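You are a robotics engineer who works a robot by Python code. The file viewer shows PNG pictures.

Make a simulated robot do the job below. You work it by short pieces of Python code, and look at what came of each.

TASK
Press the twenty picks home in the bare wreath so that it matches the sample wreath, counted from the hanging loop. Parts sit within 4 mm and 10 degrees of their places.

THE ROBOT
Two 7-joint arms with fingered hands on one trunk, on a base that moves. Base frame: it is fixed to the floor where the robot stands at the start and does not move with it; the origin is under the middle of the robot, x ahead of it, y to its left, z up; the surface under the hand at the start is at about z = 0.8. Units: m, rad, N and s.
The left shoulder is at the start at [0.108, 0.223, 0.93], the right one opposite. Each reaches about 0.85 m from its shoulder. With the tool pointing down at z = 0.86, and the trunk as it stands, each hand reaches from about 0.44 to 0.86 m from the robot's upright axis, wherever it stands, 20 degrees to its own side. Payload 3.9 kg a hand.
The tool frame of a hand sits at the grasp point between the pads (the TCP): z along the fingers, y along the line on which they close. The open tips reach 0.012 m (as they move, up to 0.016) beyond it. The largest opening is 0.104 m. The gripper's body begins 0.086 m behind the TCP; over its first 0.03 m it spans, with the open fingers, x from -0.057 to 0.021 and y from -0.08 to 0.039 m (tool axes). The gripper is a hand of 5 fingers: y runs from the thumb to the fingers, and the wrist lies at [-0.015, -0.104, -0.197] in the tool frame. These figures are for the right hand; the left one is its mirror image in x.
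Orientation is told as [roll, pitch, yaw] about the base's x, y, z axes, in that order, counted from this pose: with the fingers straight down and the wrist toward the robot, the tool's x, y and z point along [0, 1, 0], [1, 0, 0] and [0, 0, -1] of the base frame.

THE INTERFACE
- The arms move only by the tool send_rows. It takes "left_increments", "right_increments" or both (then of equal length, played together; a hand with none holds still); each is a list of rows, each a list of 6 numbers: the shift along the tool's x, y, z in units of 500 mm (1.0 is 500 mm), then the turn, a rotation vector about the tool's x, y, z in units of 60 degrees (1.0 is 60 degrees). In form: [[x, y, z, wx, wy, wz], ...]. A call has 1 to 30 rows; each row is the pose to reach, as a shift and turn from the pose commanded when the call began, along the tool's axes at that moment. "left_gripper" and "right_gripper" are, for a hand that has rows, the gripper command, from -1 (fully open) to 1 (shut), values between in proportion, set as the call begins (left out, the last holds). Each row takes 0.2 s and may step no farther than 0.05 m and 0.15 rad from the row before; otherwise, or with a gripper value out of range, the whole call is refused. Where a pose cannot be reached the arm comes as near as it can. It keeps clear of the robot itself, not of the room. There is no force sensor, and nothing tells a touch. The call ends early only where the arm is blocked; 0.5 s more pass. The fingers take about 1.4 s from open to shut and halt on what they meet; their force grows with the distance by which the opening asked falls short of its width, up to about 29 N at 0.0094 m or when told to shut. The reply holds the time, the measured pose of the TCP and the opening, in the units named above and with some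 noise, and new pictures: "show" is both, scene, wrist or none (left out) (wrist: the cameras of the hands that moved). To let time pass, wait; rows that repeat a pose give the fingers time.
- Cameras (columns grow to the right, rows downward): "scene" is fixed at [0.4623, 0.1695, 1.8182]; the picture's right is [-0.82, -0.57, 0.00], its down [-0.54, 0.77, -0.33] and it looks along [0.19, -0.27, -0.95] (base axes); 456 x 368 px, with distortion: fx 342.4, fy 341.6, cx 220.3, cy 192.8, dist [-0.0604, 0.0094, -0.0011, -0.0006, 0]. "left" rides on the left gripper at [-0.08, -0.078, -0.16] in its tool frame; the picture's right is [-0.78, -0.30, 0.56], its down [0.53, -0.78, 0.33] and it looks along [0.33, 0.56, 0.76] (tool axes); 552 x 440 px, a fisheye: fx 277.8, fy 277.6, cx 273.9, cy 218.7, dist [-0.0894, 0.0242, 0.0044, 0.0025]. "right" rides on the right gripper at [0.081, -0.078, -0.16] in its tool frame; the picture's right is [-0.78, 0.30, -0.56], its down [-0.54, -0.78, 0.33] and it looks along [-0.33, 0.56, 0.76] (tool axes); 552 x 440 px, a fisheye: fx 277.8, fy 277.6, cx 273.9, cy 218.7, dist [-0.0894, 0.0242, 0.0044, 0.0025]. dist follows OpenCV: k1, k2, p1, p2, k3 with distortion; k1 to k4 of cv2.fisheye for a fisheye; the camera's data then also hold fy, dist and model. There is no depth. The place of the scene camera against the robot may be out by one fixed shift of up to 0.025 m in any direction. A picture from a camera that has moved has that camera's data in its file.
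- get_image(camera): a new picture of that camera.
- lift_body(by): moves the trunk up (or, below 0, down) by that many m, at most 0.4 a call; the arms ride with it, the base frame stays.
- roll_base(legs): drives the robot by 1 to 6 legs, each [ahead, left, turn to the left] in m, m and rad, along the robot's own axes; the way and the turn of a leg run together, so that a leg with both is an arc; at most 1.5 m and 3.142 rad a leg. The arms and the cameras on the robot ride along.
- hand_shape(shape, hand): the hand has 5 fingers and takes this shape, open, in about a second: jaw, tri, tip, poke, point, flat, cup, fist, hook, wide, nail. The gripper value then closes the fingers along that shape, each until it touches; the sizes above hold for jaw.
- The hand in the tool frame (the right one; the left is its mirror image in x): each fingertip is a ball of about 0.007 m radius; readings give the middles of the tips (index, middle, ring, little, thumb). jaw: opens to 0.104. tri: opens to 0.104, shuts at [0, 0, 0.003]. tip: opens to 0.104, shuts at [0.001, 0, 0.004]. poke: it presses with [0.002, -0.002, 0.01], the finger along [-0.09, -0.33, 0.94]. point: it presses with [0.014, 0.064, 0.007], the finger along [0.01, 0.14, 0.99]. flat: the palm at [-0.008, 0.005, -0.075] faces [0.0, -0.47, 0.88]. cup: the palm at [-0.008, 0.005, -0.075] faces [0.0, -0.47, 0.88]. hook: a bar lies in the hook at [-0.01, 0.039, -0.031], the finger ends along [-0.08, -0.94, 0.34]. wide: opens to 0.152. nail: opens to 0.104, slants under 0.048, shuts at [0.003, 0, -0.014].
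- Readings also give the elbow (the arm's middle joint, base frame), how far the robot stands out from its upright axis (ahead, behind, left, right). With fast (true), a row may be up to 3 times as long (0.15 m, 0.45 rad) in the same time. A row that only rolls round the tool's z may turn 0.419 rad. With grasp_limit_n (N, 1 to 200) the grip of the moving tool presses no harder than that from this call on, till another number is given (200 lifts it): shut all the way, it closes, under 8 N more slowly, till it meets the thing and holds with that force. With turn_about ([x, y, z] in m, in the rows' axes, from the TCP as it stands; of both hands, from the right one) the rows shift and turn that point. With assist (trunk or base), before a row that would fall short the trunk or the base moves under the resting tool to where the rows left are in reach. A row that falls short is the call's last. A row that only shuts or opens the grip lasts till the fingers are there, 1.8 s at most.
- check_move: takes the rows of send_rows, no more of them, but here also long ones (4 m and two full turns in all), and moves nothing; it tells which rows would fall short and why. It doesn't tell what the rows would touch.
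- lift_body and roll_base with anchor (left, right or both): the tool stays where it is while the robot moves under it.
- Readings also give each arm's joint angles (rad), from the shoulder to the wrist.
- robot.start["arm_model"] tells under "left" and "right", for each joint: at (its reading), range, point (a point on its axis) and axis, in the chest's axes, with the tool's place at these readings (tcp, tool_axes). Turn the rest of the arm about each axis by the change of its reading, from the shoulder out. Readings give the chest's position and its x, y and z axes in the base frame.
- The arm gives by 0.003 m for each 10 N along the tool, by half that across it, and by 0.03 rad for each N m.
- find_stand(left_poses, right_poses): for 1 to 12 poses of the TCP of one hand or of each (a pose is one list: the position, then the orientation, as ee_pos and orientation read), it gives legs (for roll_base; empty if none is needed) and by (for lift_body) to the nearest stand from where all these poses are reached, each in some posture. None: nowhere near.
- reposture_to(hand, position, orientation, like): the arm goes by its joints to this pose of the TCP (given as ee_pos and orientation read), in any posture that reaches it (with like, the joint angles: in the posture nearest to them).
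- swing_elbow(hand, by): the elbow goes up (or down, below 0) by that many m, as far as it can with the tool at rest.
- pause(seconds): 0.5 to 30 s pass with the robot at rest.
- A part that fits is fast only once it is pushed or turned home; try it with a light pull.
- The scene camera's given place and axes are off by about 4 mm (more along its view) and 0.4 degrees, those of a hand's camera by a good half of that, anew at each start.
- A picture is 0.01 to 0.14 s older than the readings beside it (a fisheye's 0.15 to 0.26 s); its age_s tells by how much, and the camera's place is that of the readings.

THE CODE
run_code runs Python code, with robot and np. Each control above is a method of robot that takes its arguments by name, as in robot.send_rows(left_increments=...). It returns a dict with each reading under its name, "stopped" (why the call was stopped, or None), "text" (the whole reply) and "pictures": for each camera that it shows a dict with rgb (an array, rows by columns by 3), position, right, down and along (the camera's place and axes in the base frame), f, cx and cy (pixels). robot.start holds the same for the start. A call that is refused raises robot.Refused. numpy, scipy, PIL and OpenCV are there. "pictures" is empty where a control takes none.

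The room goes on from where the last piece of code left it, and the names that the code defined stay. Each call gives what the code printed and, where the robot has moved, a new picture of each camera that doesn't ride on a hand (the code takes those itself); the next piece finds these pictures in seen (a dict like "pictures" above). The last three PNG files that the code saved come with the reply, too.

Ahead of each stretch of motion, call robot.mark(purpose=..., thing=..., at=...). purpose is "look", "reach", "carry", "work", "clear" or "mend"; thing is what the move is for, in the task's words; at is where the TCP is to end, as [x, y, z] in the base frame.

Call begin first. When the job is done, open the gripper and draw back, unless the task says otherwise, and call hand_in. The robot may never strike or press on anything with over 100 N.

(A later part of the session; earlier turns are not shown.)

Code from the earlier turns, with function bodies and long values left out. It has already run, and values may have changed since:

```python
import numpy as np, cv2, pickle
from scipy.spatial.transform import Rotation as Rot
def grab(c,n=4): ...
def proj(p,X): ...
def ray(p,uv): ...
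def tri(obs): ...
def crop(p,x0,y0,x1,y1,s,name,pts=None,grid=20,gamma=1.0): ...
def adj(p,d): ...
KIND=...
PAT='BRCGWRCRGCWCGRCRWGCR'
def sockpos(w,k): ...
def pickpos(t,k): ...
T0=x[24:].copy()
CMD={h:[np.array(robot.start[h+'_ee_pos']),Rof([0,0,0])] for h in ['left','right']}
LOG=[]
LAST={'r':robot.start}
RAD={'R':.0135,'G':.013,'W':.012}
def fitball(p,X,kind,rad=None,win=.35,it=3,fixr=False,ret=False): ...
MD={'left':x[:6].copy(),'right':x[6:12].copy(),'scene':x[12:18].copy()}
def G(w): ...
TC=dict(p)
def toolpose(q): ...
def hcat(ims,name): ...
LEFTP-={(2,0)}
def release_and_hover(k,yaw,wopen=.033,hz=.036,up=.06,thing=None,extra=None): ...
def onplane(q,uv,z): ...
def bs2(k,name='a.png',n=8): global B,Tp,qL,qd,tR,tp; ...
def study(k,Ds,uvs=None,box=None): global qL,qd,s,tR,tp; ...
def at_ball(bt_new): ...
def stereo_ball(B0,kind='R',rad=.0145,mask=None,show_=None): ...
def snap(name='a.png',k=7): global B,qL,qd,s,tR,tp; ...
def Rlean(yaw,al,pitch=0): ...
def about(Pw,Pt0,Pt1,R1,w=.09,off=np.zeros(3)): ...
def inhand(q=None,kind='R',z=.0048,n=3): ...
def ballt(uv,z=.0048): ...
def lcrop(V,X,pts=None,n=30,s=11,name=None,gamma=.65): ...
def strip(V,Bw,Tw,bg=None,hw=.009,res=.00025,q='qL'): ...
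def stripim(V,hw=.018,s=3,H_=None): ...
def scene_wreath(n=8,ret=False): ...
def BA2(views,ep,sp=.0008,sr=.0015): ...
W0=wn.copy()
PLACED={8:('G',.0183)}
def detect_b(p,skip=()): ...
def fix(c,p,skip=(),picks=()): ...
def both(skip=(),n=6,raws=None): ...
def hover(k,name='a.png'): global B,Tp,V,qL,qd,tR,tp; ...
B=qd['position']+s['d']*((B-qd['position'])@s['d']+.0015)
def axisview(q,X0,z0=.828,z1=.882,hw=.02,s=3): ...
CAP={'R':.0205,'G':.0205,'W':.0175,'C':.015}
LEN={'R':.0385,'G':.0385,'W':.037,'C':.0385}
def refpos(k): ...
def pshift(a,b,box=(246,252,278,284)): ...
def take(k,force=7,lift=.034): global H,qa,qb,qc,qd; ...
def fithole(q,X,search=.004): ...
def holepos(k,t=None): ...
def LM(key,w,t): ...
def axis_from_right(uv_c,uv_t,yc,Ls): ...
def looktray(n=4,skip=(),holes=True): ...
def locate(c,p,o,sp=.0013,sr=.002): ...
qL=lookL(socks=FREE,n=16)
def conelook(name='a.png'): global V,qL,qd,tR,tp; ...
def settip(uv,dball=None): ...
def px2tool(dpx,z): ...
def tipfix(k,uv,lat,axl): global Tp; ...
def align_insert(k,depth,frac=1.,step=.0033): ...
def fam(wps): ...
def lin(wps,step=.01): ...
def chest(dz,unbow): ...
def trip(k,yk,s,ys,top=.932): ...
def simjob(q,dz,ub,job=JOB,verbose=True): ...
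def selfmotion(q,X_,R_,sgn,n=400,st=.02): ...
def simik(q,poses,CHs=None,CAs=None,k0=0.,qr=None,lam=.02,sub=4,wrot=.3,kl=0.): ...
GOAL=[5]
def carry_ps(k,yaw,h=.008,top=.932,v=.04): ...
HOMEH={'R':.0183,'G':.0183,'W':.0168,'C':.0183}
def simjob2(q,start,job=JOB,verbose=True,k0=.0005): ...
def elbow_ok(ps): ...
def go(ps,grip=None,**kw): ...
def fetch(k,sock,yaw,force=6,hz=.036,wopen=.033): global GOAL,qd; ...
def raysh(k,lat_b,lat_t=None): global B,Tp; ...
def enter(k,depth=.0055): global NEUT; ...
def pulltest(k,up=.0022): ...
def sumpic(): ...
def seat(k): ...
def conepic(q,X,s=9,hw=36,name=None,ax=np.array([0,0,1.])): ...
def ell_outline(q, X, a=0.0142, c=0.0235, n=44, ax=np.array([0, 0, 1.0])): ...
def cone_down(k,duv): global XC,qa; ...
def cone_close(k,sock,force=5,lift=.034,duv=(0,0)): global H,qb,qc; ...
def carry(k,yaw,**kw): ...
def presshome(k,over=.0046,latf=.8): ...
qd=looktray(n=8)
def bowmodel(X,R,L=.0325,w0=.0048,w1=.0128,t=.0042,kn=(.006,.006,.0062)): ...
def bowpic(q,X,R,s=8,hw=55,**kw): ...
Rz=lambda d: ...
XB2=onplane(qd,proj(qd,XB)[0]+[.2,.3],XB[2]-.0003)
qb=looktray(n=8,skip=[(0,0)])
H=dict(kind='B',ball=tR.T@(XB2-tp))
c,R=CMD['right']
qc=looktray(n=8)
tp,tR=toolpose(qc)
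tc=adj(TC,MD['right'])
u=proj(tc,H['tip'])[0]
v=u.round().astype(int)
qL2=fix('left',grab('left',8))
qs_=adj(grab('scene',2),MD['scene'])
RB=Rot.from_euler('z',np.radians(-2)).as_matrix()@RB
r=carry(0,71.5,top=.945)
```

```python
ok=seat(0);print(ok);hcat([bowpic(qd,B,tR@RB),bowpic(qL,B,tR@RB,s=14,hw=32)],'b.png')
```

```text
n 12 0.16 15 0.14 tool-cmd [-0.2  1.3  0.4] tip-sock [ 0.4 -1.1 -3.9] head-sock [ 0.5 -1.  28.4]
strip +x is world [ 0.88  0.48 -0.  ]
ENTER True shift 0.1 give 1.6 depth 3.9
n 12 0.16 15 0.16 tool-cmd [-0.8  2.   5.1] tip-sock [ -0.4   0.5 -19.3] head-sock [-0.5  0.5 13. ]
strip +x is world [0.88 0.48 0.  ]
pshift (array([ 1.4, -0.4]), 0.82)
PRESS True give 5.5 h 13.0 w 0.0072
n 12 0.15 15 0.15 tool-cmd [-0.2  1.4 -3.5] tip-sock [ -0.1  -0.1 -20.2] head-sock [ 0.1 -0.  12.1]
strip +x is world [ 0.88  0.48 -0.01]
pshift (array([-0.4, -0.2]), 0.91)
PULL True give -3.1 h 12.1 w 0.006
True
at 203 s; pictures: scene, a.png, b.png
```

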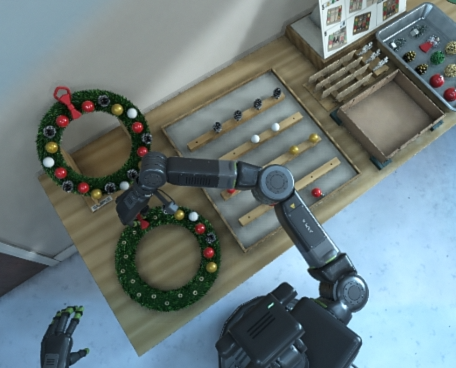

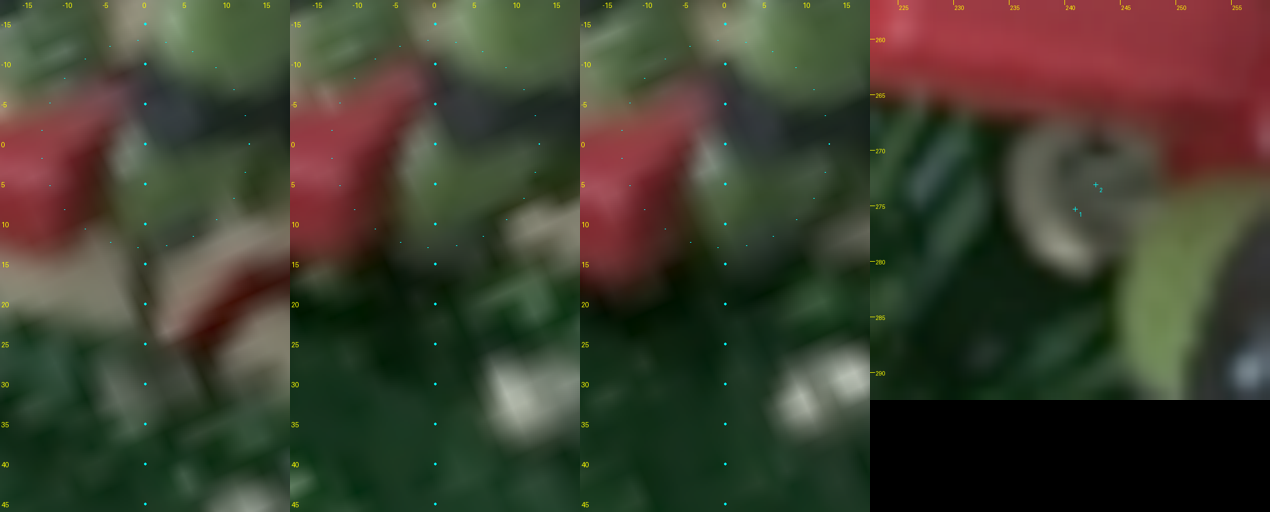

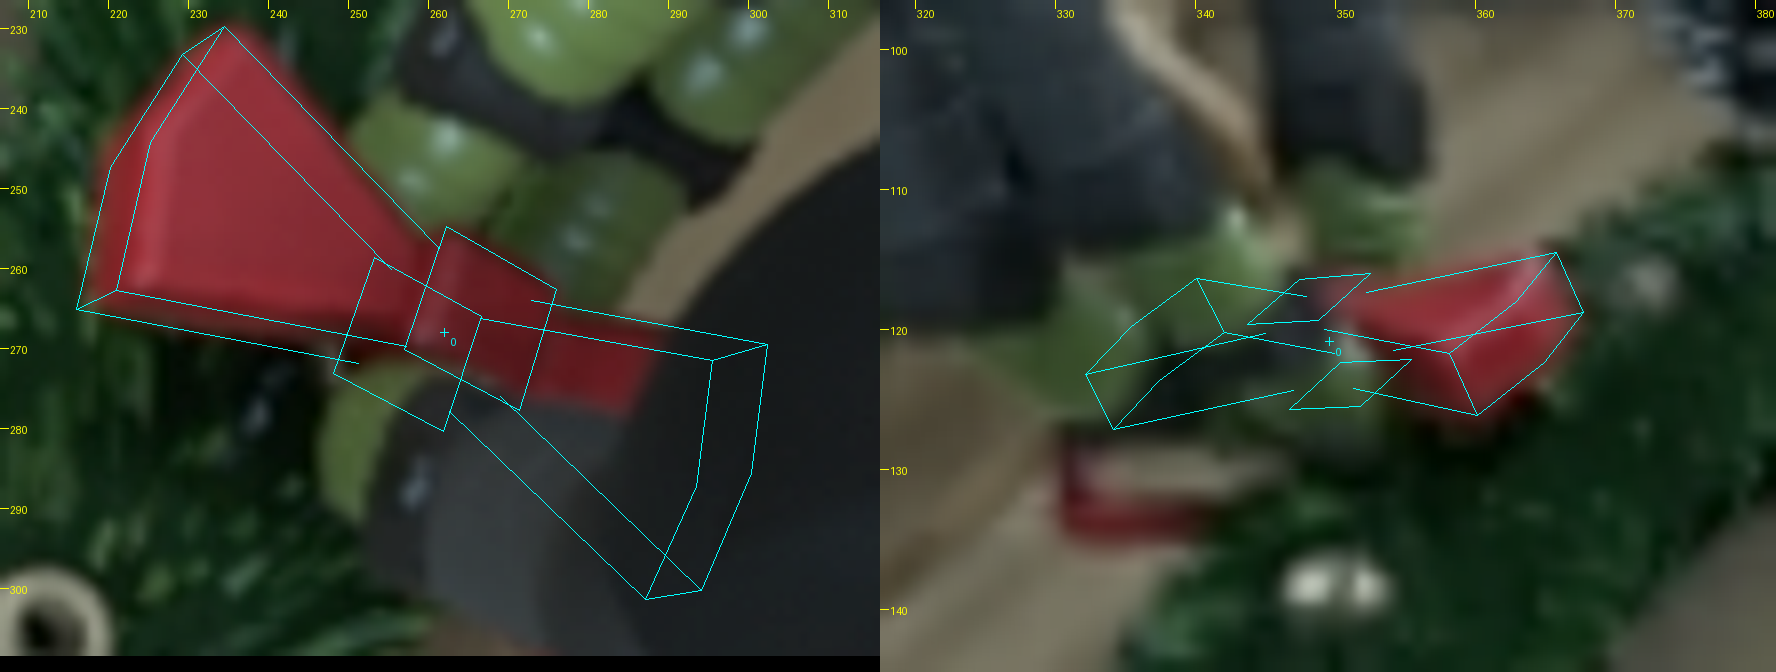

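```python
OFFW=np.array([-.0003,.0012,-.001])
def fetch(k,sock,yaw,force=6,hz=.036,wopen=.033,up=.07):
    global qd,GOAL
    release_and_hover(k,yaw,wopen=wopen,hz=hz,up=up);qd=looktray();GOAL=[sock];take(k,force);print(LAST['r']['right_joint angles'],LAST['r']['right_elbow'])
fetch((1,0),1,20,up=.08)
qL2=fix('left',grab('left',8));bowpic(qL2,sockpos(W0,0)+[0,0,.0121],Rz(-16.7),s=14,hw=32).save('b.png')
```

```text
open px [258.5 270.2] n 3 err [-0.8 -0.8  2.4] tool-cmd [ 0.8 -0.9  1.4]
corrected
closed 0.024 [ 18.6  18.6 -19.9]
lifted 0.024 [ 18.6  18.6 -19.9]
closed px [261.9 266.8] lifted px [262.1 266.9]
tip px if straight [237.8 275.5] [-0.321   1.0661  5.8   ]
[2.56, 1.185, -1.775, 1.977, 1.723, -1.216, 0.351] [0.3123, -0.3768, 1.0048]
at 212 s; pictures: scene, a.png, b.png
```

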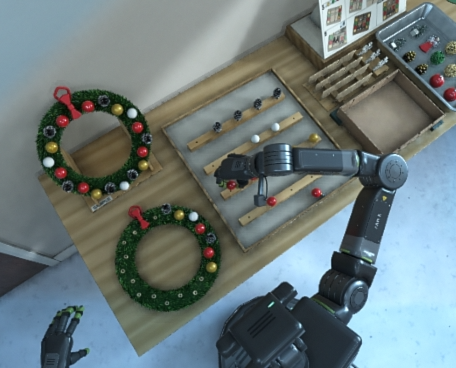

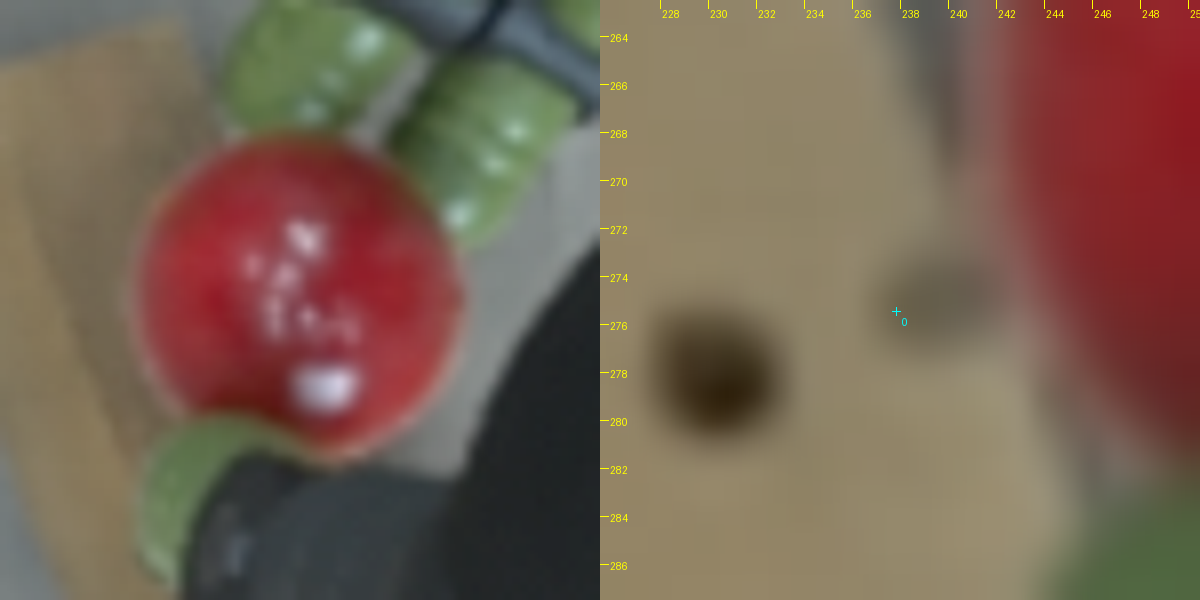

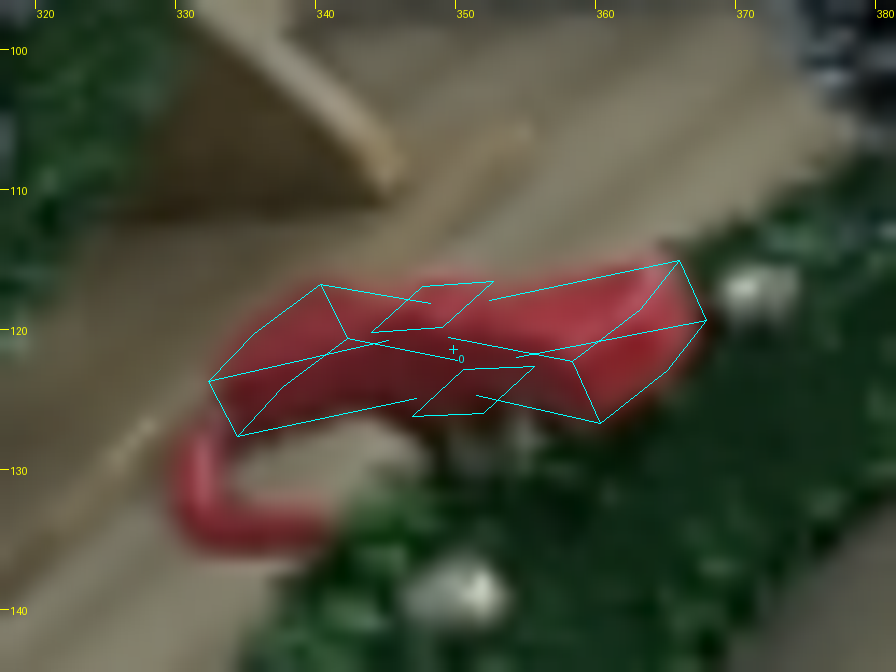

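```python
settip([239.1,275.3]);r=carry(1,12,top=.94);print(r['right_joint angles'],r['right_elbow']);hover(1)
```

```text
tip-head [-0.4  0.1 38.5]
[2.442, 0.445, -1.82, 1.548, 1.578, -1.089, 0.829] [0.4809, -0.2224, 1.0724]
Traceback (most recent call last):
  File "code135", line 1, in <module>
    settip([239.1,275.3]);r=carry(1,12,top=.94);print(r['right_joint angles'],r['right_elbow']);hover(1)
                                                                                                ~~~~~^^^
  File "code63", line 11, in hover
    Bs,s,dr=stereo_ball(B,kind,RAD[kind]);Bn=qd['position']+s['d']*((B-qd['position'])@s['d']);dl=tR.T@(Bn-B);H['ball']=H['ball']+dl;H['tip']=H['tip']+dl
            ~~~~~~~~~~~^^^^^^^^^^^^^^^^^^
  File "code53", line 4, in stereo_ball
    s=fitball(qd,B0,kind,rad=rad,win=.35);D0=(B0-qd['position'])@s['d'];Ds=D0+np.arange(-.012,.0121,.0004);sc=[]
                                                                 ~^^^^^
TypeError: 'NoneType' object is not subscriptable
at 215 s; pictures: scene
```

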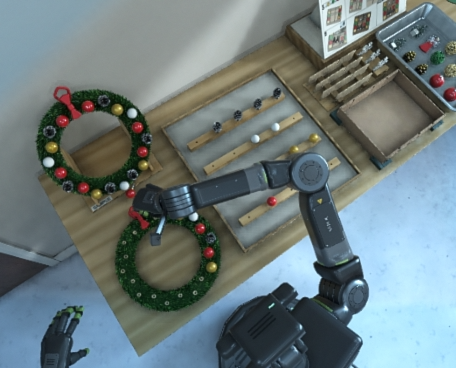

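```python
print(LAST['r']['right_grip_width'],np.array(LAST['r']['right_fingertips'])[[0,1,4]]*1e3)
hcat([crop(qd,190,200,330,330,6,None,gamma=.7,grid=10),crop(qL,300,50,450,180,6,None,gamma=.7,grid=10)],'a.png')
crop(grab('scene',4),20,60,380,330,4,'b.png',grid=0)
```

```text
0.0206 [[  9.4  16.8   4.1]
 [ -9.6  16.    3.8]
 [  0.5 -18.3   3.1]]
at 215 s; pictures: a.png, b.png
```

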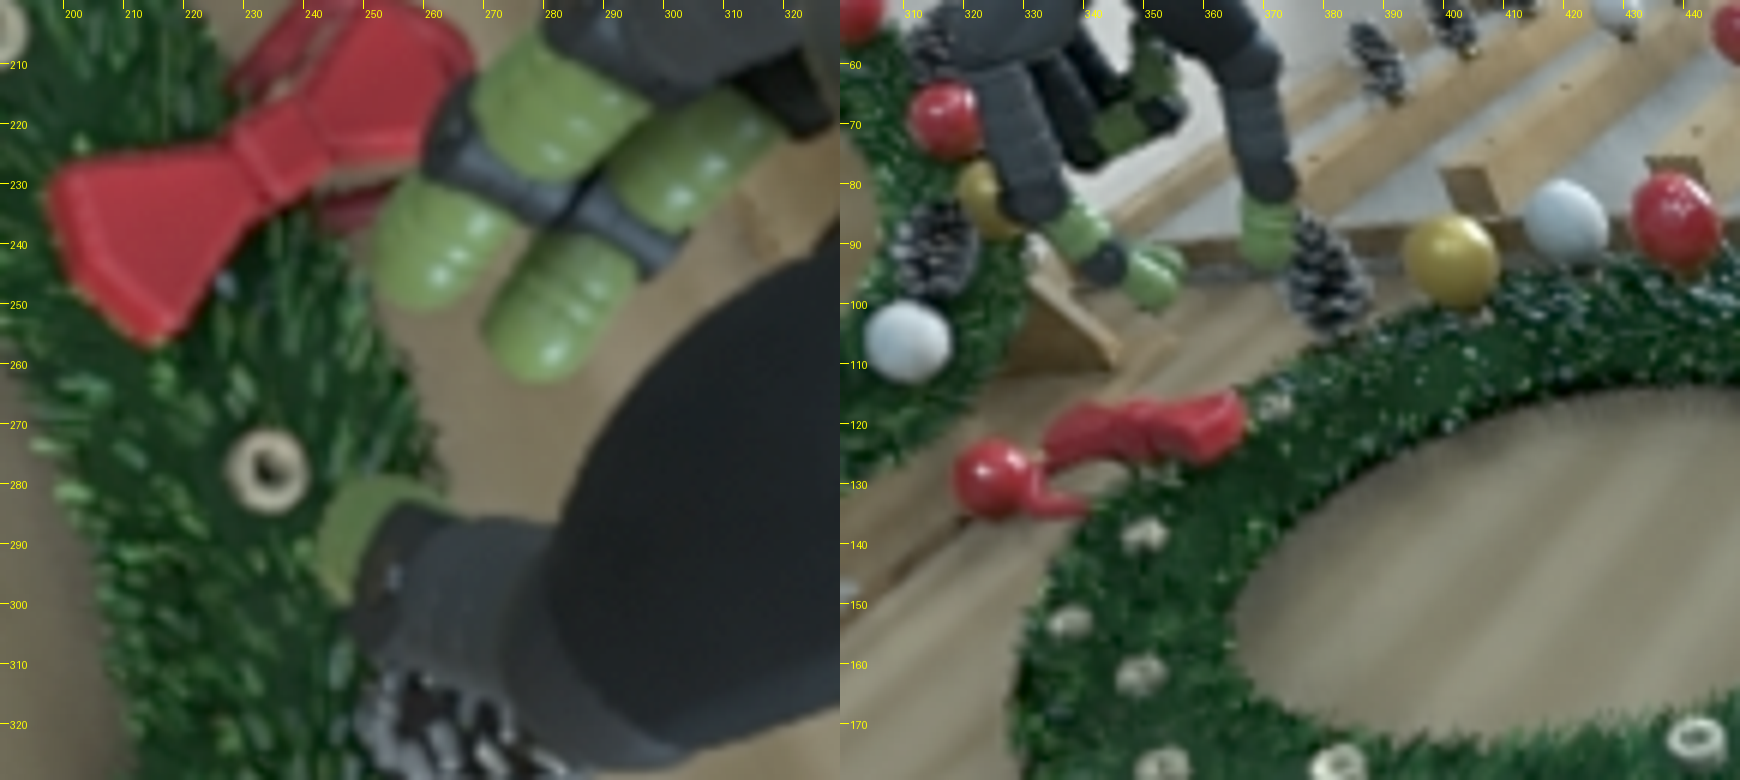

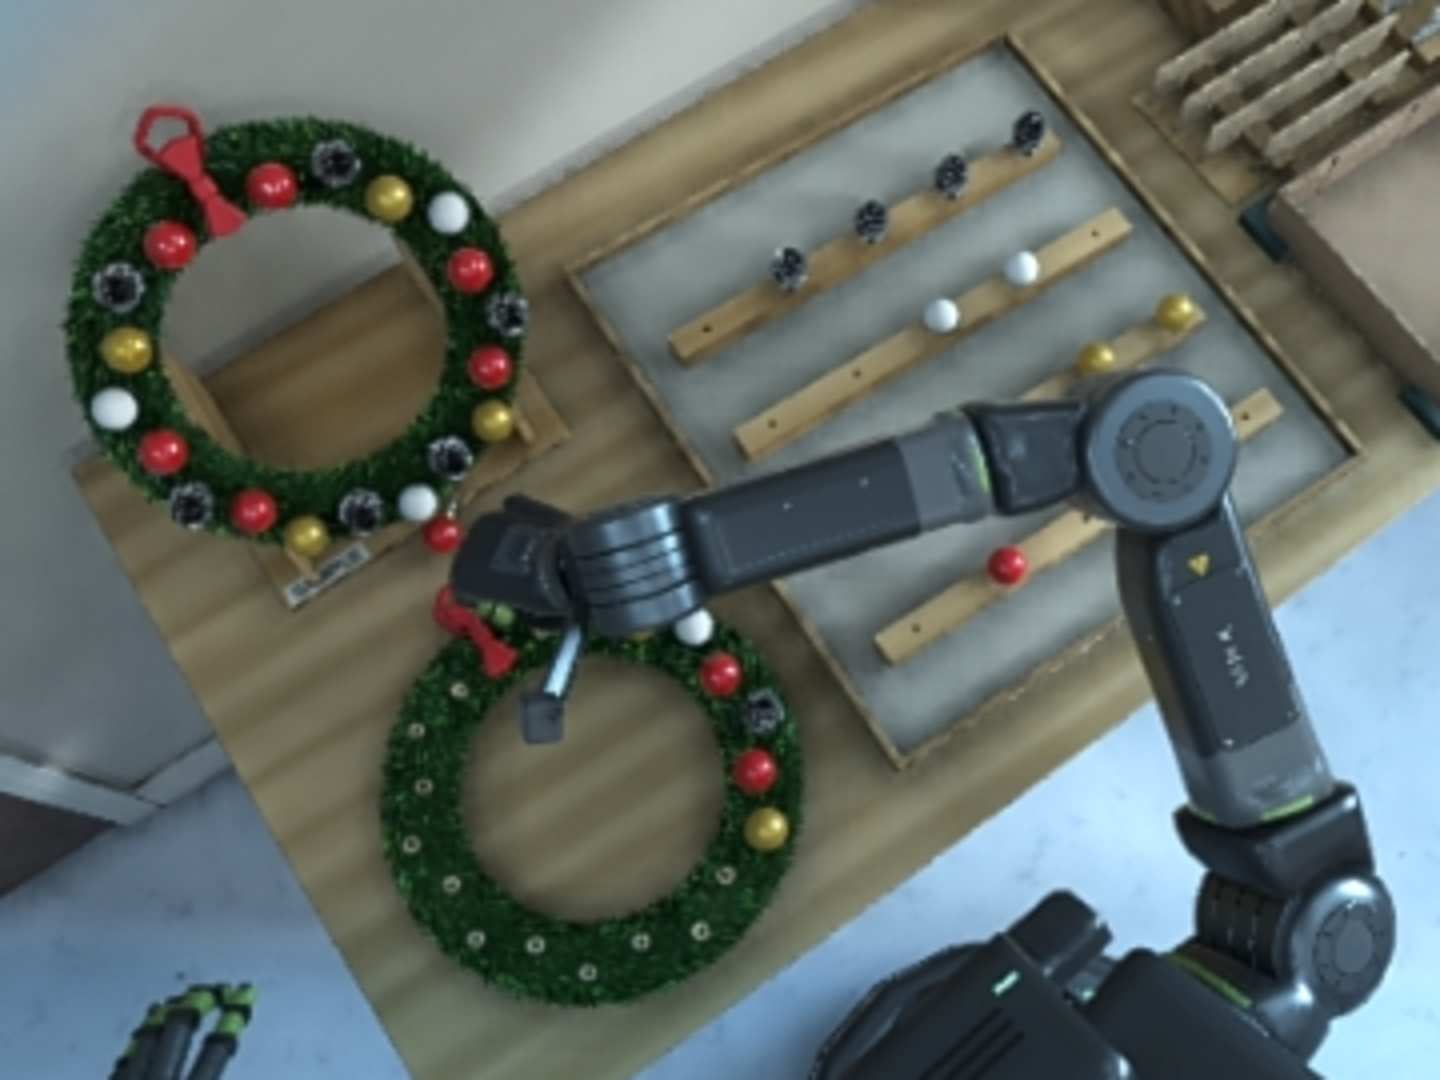

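```python
RL=[l for l in LOG if l[0]=='right']
for i in range(1,len(RL)-1):
    a,b=RL[i-1],RL[i]
    if a[5]-b[5]>.005 and b[3][1]<-.08 and b[3][2]<.87 and np.linalg.norm(a[1]-b[1])<.002:
        k=min(KIND,key=lambda k:np.linalg.norm(pickpos(T0,k)[:2]-b[3][:2]));X_=pickpos(T0,k)
        print(round(b[6]),k,'cmd',(b[2].T@(X_-b[1])*1e3).round(1),'read',(b[4].T@(X_-b[3])*1e3).round(1),'w',[x[5] for x in RL[i:i+4]])
s,tc=inhand(qc,'R');print('dist by size',.0145/np.sin(s['al']),'model',np.linalg.norm(tc['position']-H['ball']))
ps_=grab('scene',8);qs_=adj(ps_,MD['scene']);u=np.array([20+441/4-.5,60+535/4-.5]);X1=onplane(qs_,u,.818);s1=fitball(qs_,X1,'R');s2=fitball(qL,X1,'R',win=.5);print(X1,s1 and s1['uv'],s2 and s2['uv'])
XF,rr=tri([(qs_,s1['uv']),(qL,s2['uv'])]);print(XF,rr)
u=proj(qd,XF)[0];print(u);v=u.round().astype(int);w=proj(qL,XF)[0].round().astype(int);z=s1['uv'].round().astype(int)
hcat([crop(qd,v[0]-45,v[1]-45,v[0]+45,v[1]+45,7,None,gamma=.7,grid=10),crop(qL,w[0]-30,w[1]-30,w[0]+30,w[1]+30,10,None,gamma=.7,grid=10),crop(qs_,z[0]-20,z[1]-20,z[0]+20,z[1]+20,14,None,gamma=.7,grid=10)],'a.png')
```

```text
12 (2, 0) cmd [0.  0.9 3.3] read [-0.9  2.3  3.7] w [0.0205, 0.0205, 0.0204, 0.0217]
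30 (0, 4) cmd [-2.4 -0.3  6.3] read [-1.1 -0.   6.5] w [0.0215, 0.0, 0.0367, 0.0367]
40 (0, 3) cmd [-1.   0.7  6.7] read [-2.  -1.4  5.6] w [0.0248, 0.0236, 0.0245, 0.0233]
90 (2, 4) cmd [ 0.8  0.5 -1.6] read [ 0.8 -1.6 -2.2] w [0.018, 0.0148, 0.0156, 0.0156]
103 (2, 0) cmd [0.9 0.3 7.6] read [-0.6 -1.4  8.4] w [0.018, 0.018, 0.017, 0.0164]
122 (0, 2) cmd [-0.2 -0.2  5.8] read [ 1.1 -1.2  5.9] w [0.0234, 0.0234, 0.0236, 0.0236]
147 (2, 1) cmd [ 0.2 -0.2  6.9] read [-0.9 -0.8  8.6] w [0.0198, 0.0203, 0.0203, 0.0203]
163 (1, 2) cmd [-0.1  0.6  6. ] read [0.9 0.2 5.7] w [0.0233, 0.0237, 0.0237, 0.0237]
178 (3, 0) cmd [-0.5  0.5  6.5] read [-1.   0.1  4.5] w [0.0197, 0.0196, 0.0196, 0.0195]
194 (0, 0) cmd [ 1.  -0.5  3.4] read [ 1.1 -1.2  3.6] w [0.0088, 0.0082, 0.0081, 0.0075]
211 (1, 0) cmd [ 0.1 -0.2  4.4] read [-0.4  1.1  4.9] w [0.024, 0.024, 0.0206]
dist by size 0.19782287565637488 model 0.19839710407163955
[0.8962 0.0301 0.818 ] [130.4298 193.1438] [325.3059 129.6398]
[0.8982 0.0284 0.8125] [array([-0.4, -0.1]), array([ 0.6, -0.1])]
[296.2683 212.5319]
at 215 s; pictures: a.png
```

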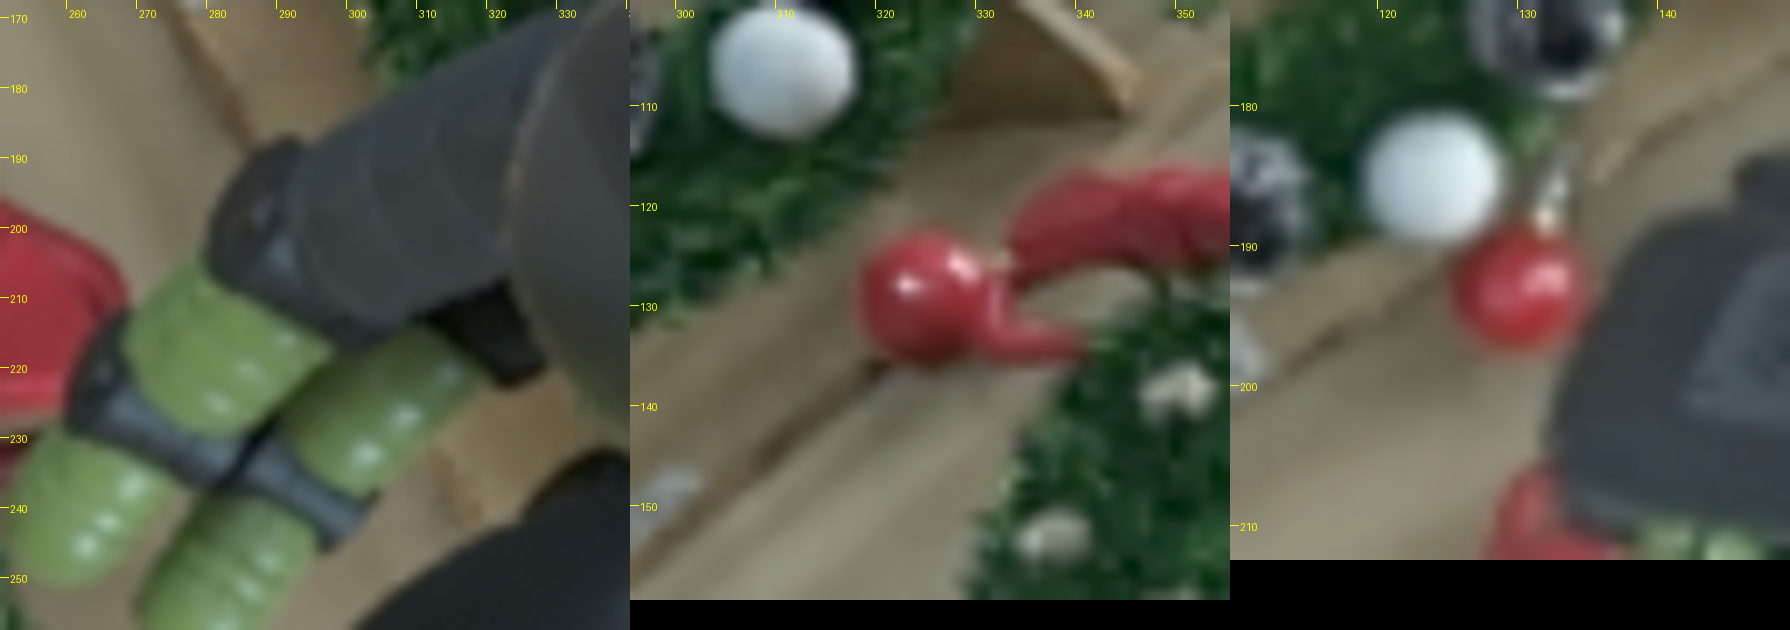

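```python
pl_=grab('left',10);qL=fix('left',pl_)
crop(qL,200,20,380,200,6,'a.png',gamma=.7,grid=10);crop(qs_,70,140,180,230,10,'b.png',gamma=.8,grid=10);crop(qd,170,110,400,260,6,'c.png',gamma=.7,grid=10)
```

```text
at 215 s; pictures: a.png, b.png, c.png
```

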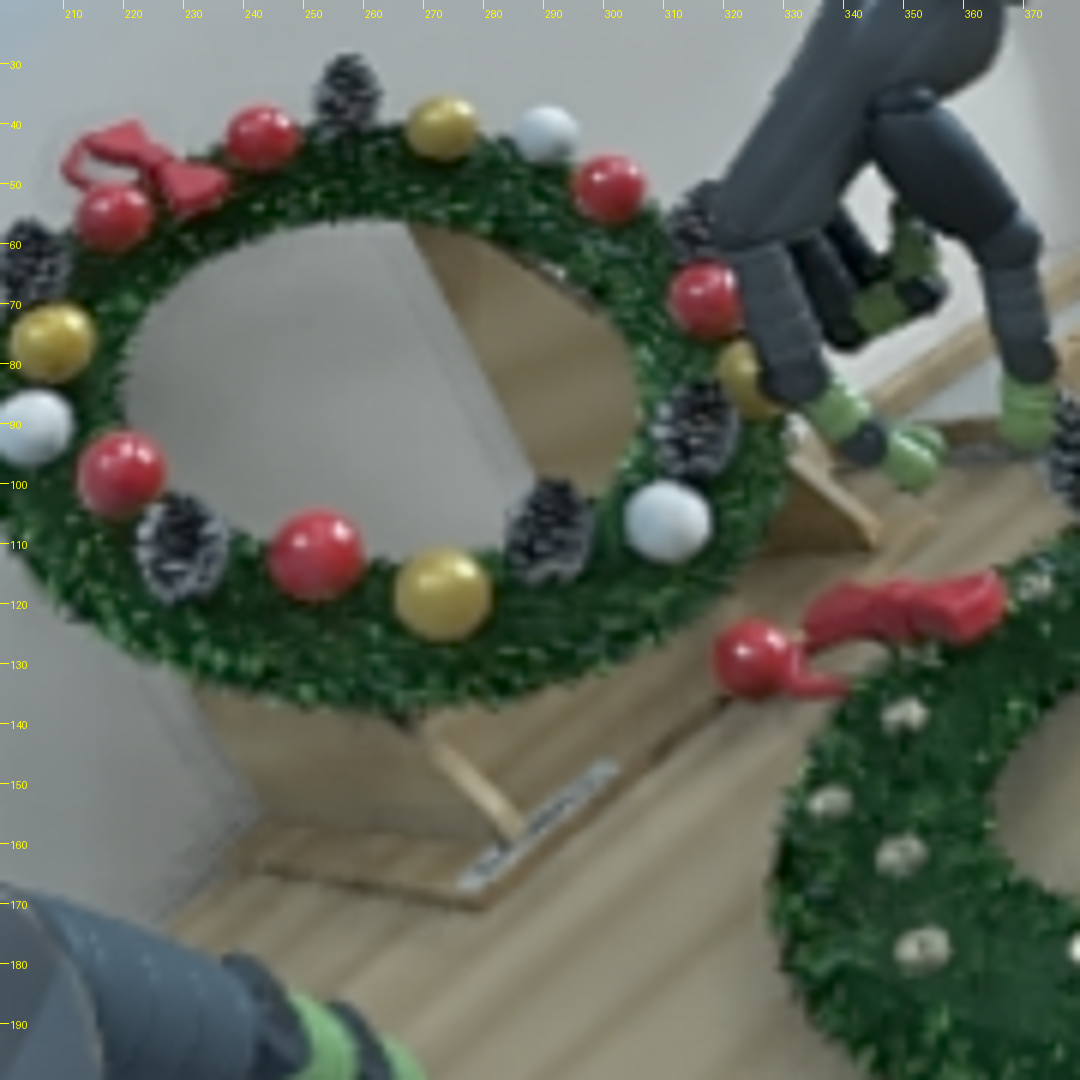

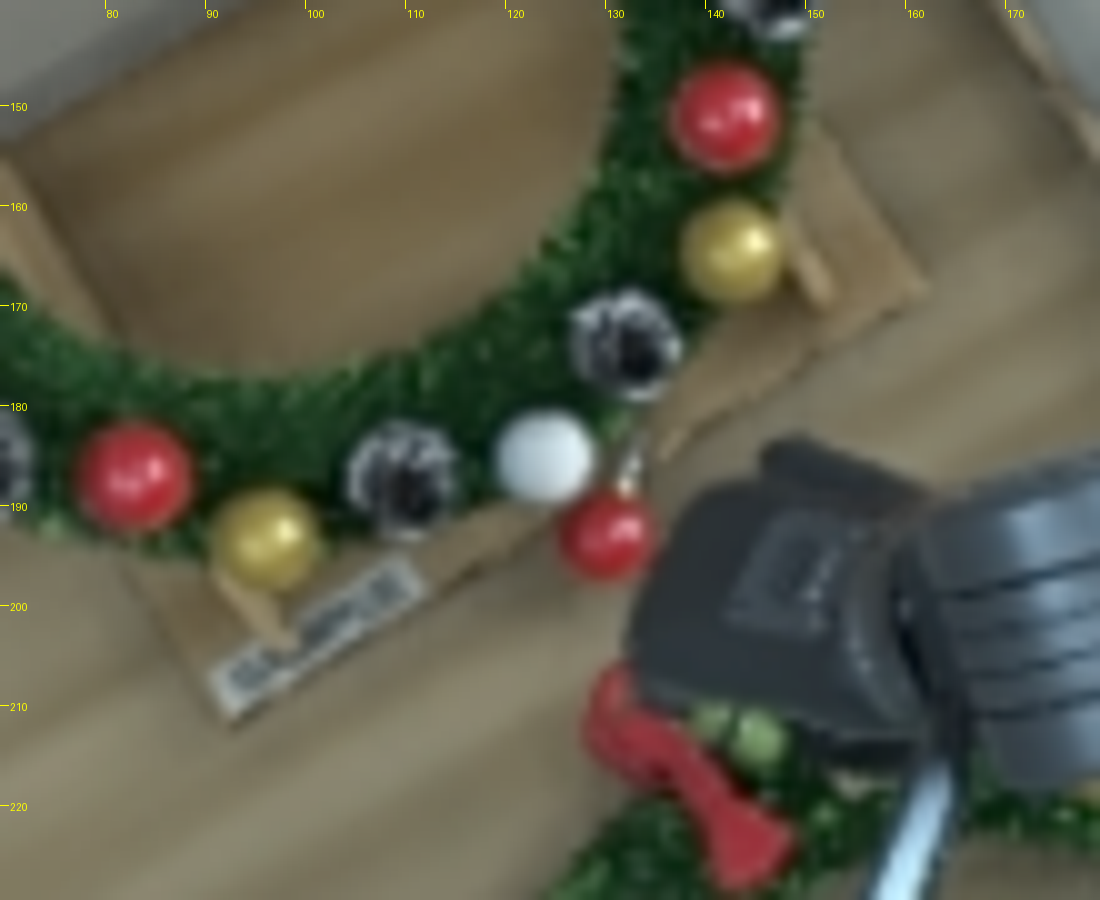

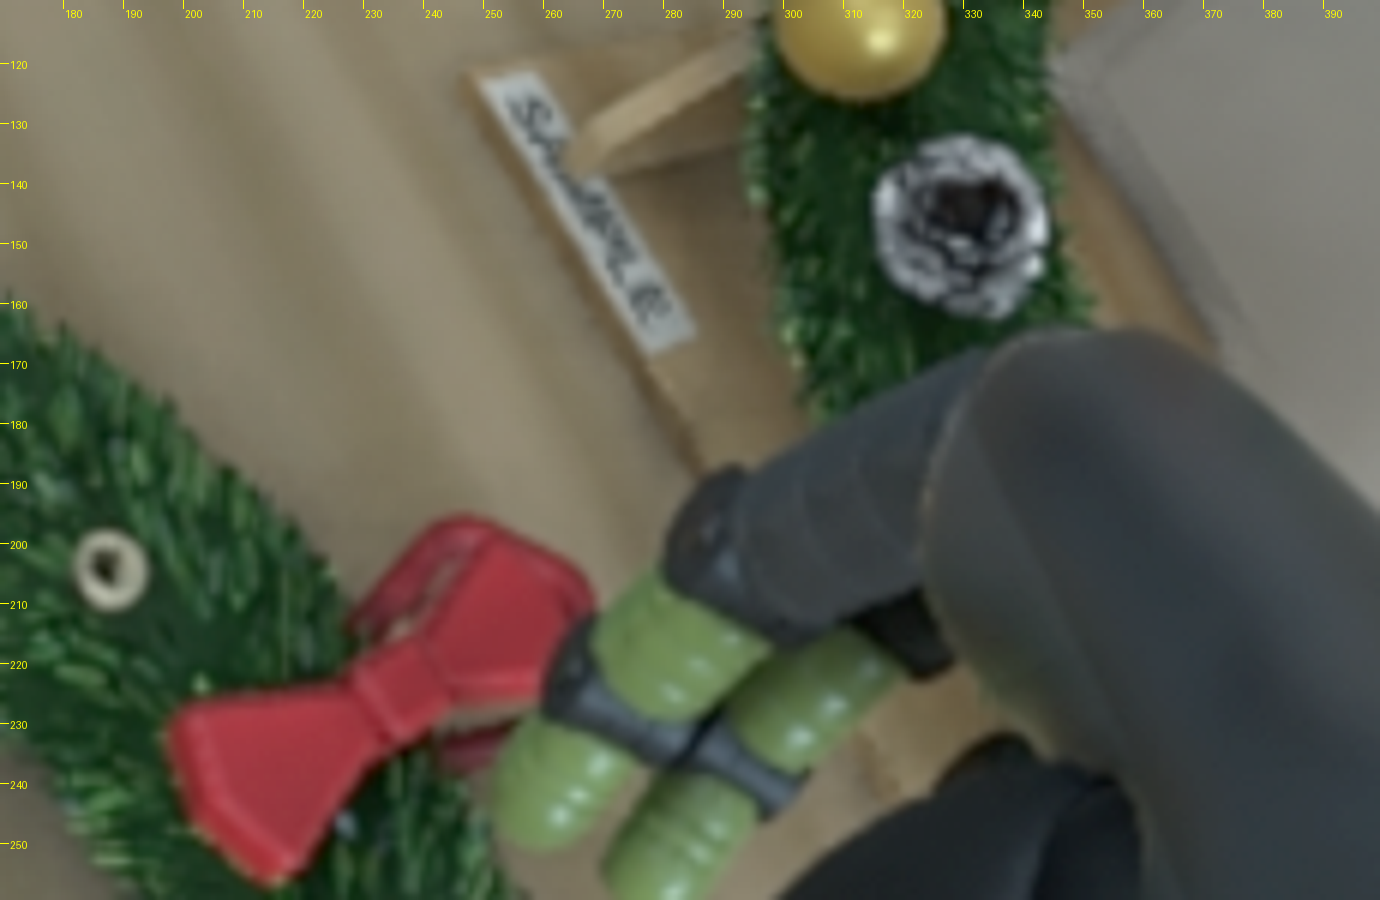

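```python
SP={}
for n,a,b in [('W10',(123.8,185.),(310.3,106.5)),('G12',(95.8,193.4),(273.2,118.5)),('R13',(82.8,187.),(252.,111.8)),('R7',(142.,151.2),(316.8,69.5)),('C9',(131.8,174.),(315.,91.5)),('C11',(109.6,187.3),(290.6,108.)),('boardL',(92.7,211.3),(279.,168.)),('boardR',(162.3,168.4),(355.5,104.)),('footL',(98.7,203.7),(285.,158.)),('footR',(152.2,169.6),(345.3,110.))]:
    X_,rr=tri([(qs_,np.array(a)),(qL,np.array(b))]);SP[n]=X_;print(n,X_.round(4),[x.round(1) for x in rr])
X_,rr=tri([(qd,np.array([247.5,121.])),(qL,np.array([279.,168.])),(qs_,np.array([92.7,211.3]))]);print(X_,rr)
print('stem',[onplane(qs_,np.array(u),z).round(4) for u,z in [((130.43,193.14),.8135),((132.,188.),.811),((133.6,182.),.808)]])
# wreath loop
print(tri([(qd,np.array([246.,197.])),(qL,np.array([331.,135.]))]))
```

```text
W10 [0.9057 0.0267 0.8702] [array([-0.1, -0. ]), array([ 0.1, -0. ])]
G12 [0.9464 0.0966 0.8911] [array([-0., -0.]), array([ 0.1, -0. ])]
R13 [0.9747 0.1058 0.9219] [array([-0.3, -0. ]), array([ 0.4, -0.1])]
R7 [ 0.9074 -0.0776  0.9227] [array([-0.4, -0.1]), array([ 0.6, -0.1])]
C9 [ 0.9009 -0.0111  0.8885] [array([-0.3, -0.1]), array([ 0.4, -0.1])]
C11 [0.9266 0.0588 0.8892] [array([-0.1, -0. ]), array([ 0.1, -0. ])]
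boardL [0.9589 0.1418 0.8058] [array([-0.2, -0. ]), array([ 0.3, -0.1])]
boardR [ 0.869  -0.0969  0.8087] [array([-0.2, -0.1]), array([ 0.3, -0. ])]
footL [0.9591 0.1126 0.809 ] [array([-0.4, -0. ]), array([ 0.6, -0.1])]
footR [ 0.8924 -0.0756  0.8073] [array([0.2, 0.1]), array([-0.3,  0. ])]
[0.9569 0.1445 0.8078] [array([1.7, 1.5]), array([-0.1, -0.2]), array([-0.5,  0.9])]
stem [array([0.8966, 0.028 , 0.8135]), array([0.9046, 0.0116, 0.811 ]), array([ 0.9148, -0.0075,  0.808 ])]
(array([0.8549, 0.0851, 0.824 ]), [array([ 0.1, -0.2]), array([0.1, 0. ])])
at 215 s; pictures: none, as the robot has not moved
```

```python
def onx(q,uv,x):
    d=ray(q,np.array(uv,float));d=np.ravel(d);o=tR.T@(q['position']-tp);d=tR.T@d;return o+d*(x-o[0])/d[0]
for n,uv,x in [('itip',(351.5,97.5),.009),('iDIP',(343,93),.009),('iPIP',(331,83),.010),('iMCP',(325,58),.012),('ttip',(370.5,90),0),('tIP',(370.5,80),0),('tMCP',(369,60),0),('tbase',(350,43),.005),('rPIP',(341,74),-.027),('rDIP',(353,68),-.026),('rtip',(352,60),-.025),('rbase',(333,58),-.027),('back',(345,3),0),('front',(366,5),0)]:
    print(n,(onx(qL,uv,x)*1e3).round())
print(LAST['r']['right_fingertips'])
crop(qL,300,0,400,110,10,'a.png',gamma=.6,grid=10)
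```

```text
itip [ 9. 18.  4.]
iDIP [ 9. 28. -9.]
iPIP [ 10.  39. -33.]
iMCP [ 12.  26. -78.]
ttip [  0. -18.   3.]
tIP [  0. -26. -14.]
tMCP [  0. -39. -48.]
tbase [  5. -24. -87.]
rPIP [-27.  24. -36.]
rDIP [-26.  -2. -39.]
rtip [-25.  -8. -54.]
rbase [-27.  23. -69.]
back [   0.  -51. -154.]
front [   0.  -80. -138.]
[[0.0094, 0.0168, 0.0041], [-0.0096, 0.016, 0.0038], [-0.0254, -0.0075, -0.0554], [-0.0355, -0.0079, -0.0611], [0.0005, -0.0183, 0.0031]]
at 215 s; pictures: a.png
```

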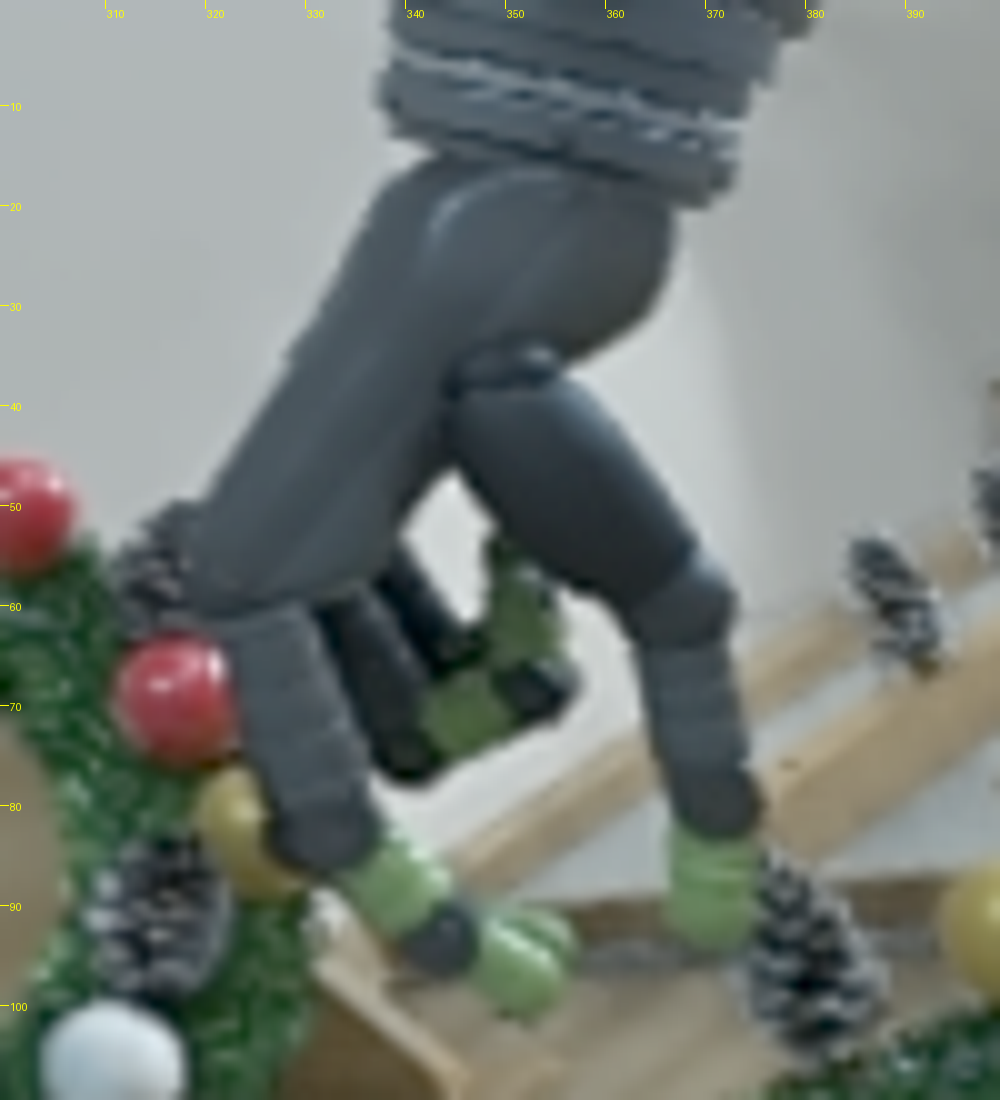

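```python
def handpts(op=5):
    ch={'index':[(9,19+op,4,7),(9,28+op,-9,8),(10,39+op,-33,9.5),(12,26,-78,11)],'middle':[(-9,19+op,4,7),(-9,29+op,-9,8),(-9,42+op,-35,9.5),(-8,26,-80,11)],
    'ring':[(-28,23,-75,10),(-27,24,-36,9),(-26,-2,-39,8),(-25,-7,-56,7)],'little':[(-47,17,-82,10),(-43,19,-48,8.5),(-39,-2,-48,8),(-36,-8,-62,7)],
    'thumb':[(0,-19-op,3,7.5),(0,-26-op,-14,9),(0,-39-op,-48,11),(5,-24,-87,15)],'wrist':[(-15,-65,-150,42),(-15,-104,-197,45)],'cam':[(81,-78,-160,25),(70,-78,-175,22),(-15,-70,-165,8)]}
    for i,x in enumerate((10,-8,-26,-44)):ch['palm%d'%i]=[(x,20,-85,14),(x,-50,-130,14)]
    P=[];N=[]
    for n,c in ch.items():
        c=np.array(c,float)
        for a,b in zip(c[:-1],c[1:]):
            for t in np.linspace(0,1,6):P.append(a+(b-a)*t);N.append(n)
    return np.array(P)/1e3,np.array(N)
uS=np.array([np.cos(np.radians(-20.6)),np.sin(np.radians(-20.6)),0]);vS=np.array([-uS[1],uS[0],0]);up=np.array([0,0,1.]);tl=np.radians(54);sS=uS*np.cos(tl)+up*np.sin(tl);nS=-uS*np.sin(tl)+up*np.cos(tl)
CS=SP['W10']-nS*.0168+sS*.135
def spos(k,h):
    a=k*np.pi/10;r_=.135 if k%2==0 else .121;return CS+r_*(np.cos(a)*sS-np.sin(a)*vS)+nS*h
print([(n,((spos(k,h)-SP[n])*1e3).round(1)) for n,k,h in [('G12',12,.0183),('R13',13,.0183),('R7',7,.0183),('C9',9,.0215),('C11',11,.0215)]])
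def pickblobs(base,n,kind,name):
    if kind=='C':return [(*(base+n*(.0215+z)),r_,name) for z,r_ in [(-.004,.0145),(.006,.013),(.014,.009),(.021,.0055)]]
    if kind=='B':return []
    return [(*(base+n*HOMEH[kind]),RAD[kind],name)]
def obstacles(skip=()):
    O=[]
    for k in range(20):
        O+=pickblobs(spos(k,0),nS,PAT[k],'sample%d'%k)
        if k in PLACED and k not in skip:O+=pickblobs(sockpos(W0,k),up,PAT[k],'pick%d'%k)
    for a in np.linspace(0,2*np.pi,100,endpoint=False):
        for r_ in (.113,.129,.145):
            O.append((*(CS+r_*(np.cos(a)*sS+np.sin(a)*vS)-nS*.0145),.0145,'samplering'));O.append((W0[0]+r_*np.cos(a),W0[1]+r_*np.sin(a),W0[2]-.0145,.0145,'ring'))
    Rw=Rz(np.degrees(W0[3]));Xb=sockpos(W0,0)+[0,0,.0121]
    for x in np.linspace(-.028,.028,9):
        for s in (-1,0,1):O.append((*(Xb+Rw@[x,s*abs(x)*.3,0]),.0058,'bow'))
    for a in np.linspace(0,6.28,16):O.append((*(np.r_[W0[:2],.823]+Rw@[.170+.016*np.cos(a),.018*np.sin(a),0]),.004,'loop'))
    for k in LEFTP:O+=pickblobs(holepos(k),up,KIND[k],'rack%d%d'%k)
    return np.array([o[:4] for o in O],float),np.array([o[4] for o in O])
def clearance(p,R,OB,op=5,floor=None):
    P,N=HP[op] if op in HP else HP.setdefault(op,handpts(op));Wp=p+P[:,:3]@R.T;O,ON=OB
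    m=np.linalg.norm(O[:,:3]-p,axis=1)<.3;O,ON=O[m],ON[m]
    D=np.linalg.norm(Wp[:,None]-O[None,:,:3],axis=2)-P[:,3:]-O[None,:,3];i,j=np.unravel_index(D.argmin(),D.shape);best=(D[i,j],N[i],ON[j])
    f=np.where((Wp-SP['boardL'])@uS>-.004,.807,.799) if floor is None else floor(Wp);h=Wp[:,2]-P[:,3]-f
    return best,(h.min(),N[h.argmin()])
HP={};OB=obstacles();XF=np.array([.897,.028,.8135]);dF=np.array([np.cos(np.radians(-64)),np.sin(np.radians(-64)),-.13]);dF/=np.linalg.norm(dF)
res=[]
for yaw in range(20,91,5):
  for al in range(25,61,5):
    for pt in range(-20,21,5):
        R_=Rlean(yaw,al,pt)
        if R_[:2,2]@uS[:2]<0: R_=Rlean(yaw,-al,pt);al_=-al
        else: al_=al
        p=XF-R_@np.array([.0005,-.0003,.0062]);b,f=clearance(p,R_,OB);d=R_.T@dF
        res.append((min(b[0],f[0]+.004),yaw,al_,pt,round(b[0]*1e3,1),b[1],b[2],round(f[0]*1e3,1),f[1],d.round(2)))
res.sort(key=lambda a:-a[0])
for a in res[:25]:print(*a[1:])
```

```text
[('G12', array([ 0.2, -0.5,  0.8])), ('R13', array([-0.6, -0.2,  0.9])), ('R7', array([-2.2, -0.1,  0.1])), ('C9', array([-1. , -0. ,  0.6])), ('C11', array([-0.4,  0.2, -0.1]))]
65 50 -5 4.3 palm0 bow 1.0 index [-0.4  -0.56  0.73]
60 50 -5 4.2 little sample10 1.0 index [-0.43 -0.49  0.76]
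60 50 0 4.2 little sample10 2.4 index [-0.43 -0.55  0.71]
55 50 5 4.1 little sample10 3.8 index [-0.46 -0.54  0.7 ]
55 55 -5 3.9 thumb bow 0.6 index [-0.39 -0.41  0.82]
55 50 0 3.8 little sample10 2.4 index [-0.46 -0.48  0.75]
50 50 5 3.8 little sample10 3.8 index [-0.48 -0.47  0.74]
65 50 -10 4.6 little sample11 -0.3 index [-0.4  -0.5   0.77]
45 50 10 3.6 ring sample10 5.1 index [-0.5  -0.46  0.73]
50 55 0 3.6 thumb bow 1.8 index [-0.41 -0.4   0.82]
55 50 -5 3.4 little sample11 1.0 index [-0.46 -0.41  0.79]
50 50 0 3.4 little sample10 2.4 index [-0.48 -0.4   0.78]
45 50 5 3.4 little sample10 3.8 index [-0.5  -0.39  0.77]
60 55 -10 4.0 thumb bow -0.6 index [-0.37 -0.42  0.83]
40 50 10 3.0 middle samplering 5.1 index [-0.52 -0.38  0.77]
70 50 -10 3.0 palm0 bow -0.3 index [-0.36 -0.57  0.74]
45 50 0 3.0 little sample10 2.4 index [-0.5  -0.32  0.8 ]
45 55 5 3.0 thumb bow 3.0 index [-0.43 -0.4   0.81]
60 50 -10 2.5 little sample11 -0.3 index [-0.43 -0.42  0.8 ]
65 50 -15 2.5 little sample11 -1.7 index [-0.4  -0.43  0.81]
70 50 -15 4.8 little sample11 -1.7 index [-0.36 -0.5   0.79]
80 45 -15 2.3 index bow -1.5 index [-0.32 -0.64  0.69]
65 55 -15 3.9 thumb bow -1.9 index [-0.34 -0.42  0.84]
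50 55 5 2.1 palm0 bow 3.0 index [-0.41 -0.47  0.78]
75 45 -15 2.0 little sample10 -1.5 index [-0.37 -0.58  0.73]
at 215 s; pictures: none, as the robot has not moved
```

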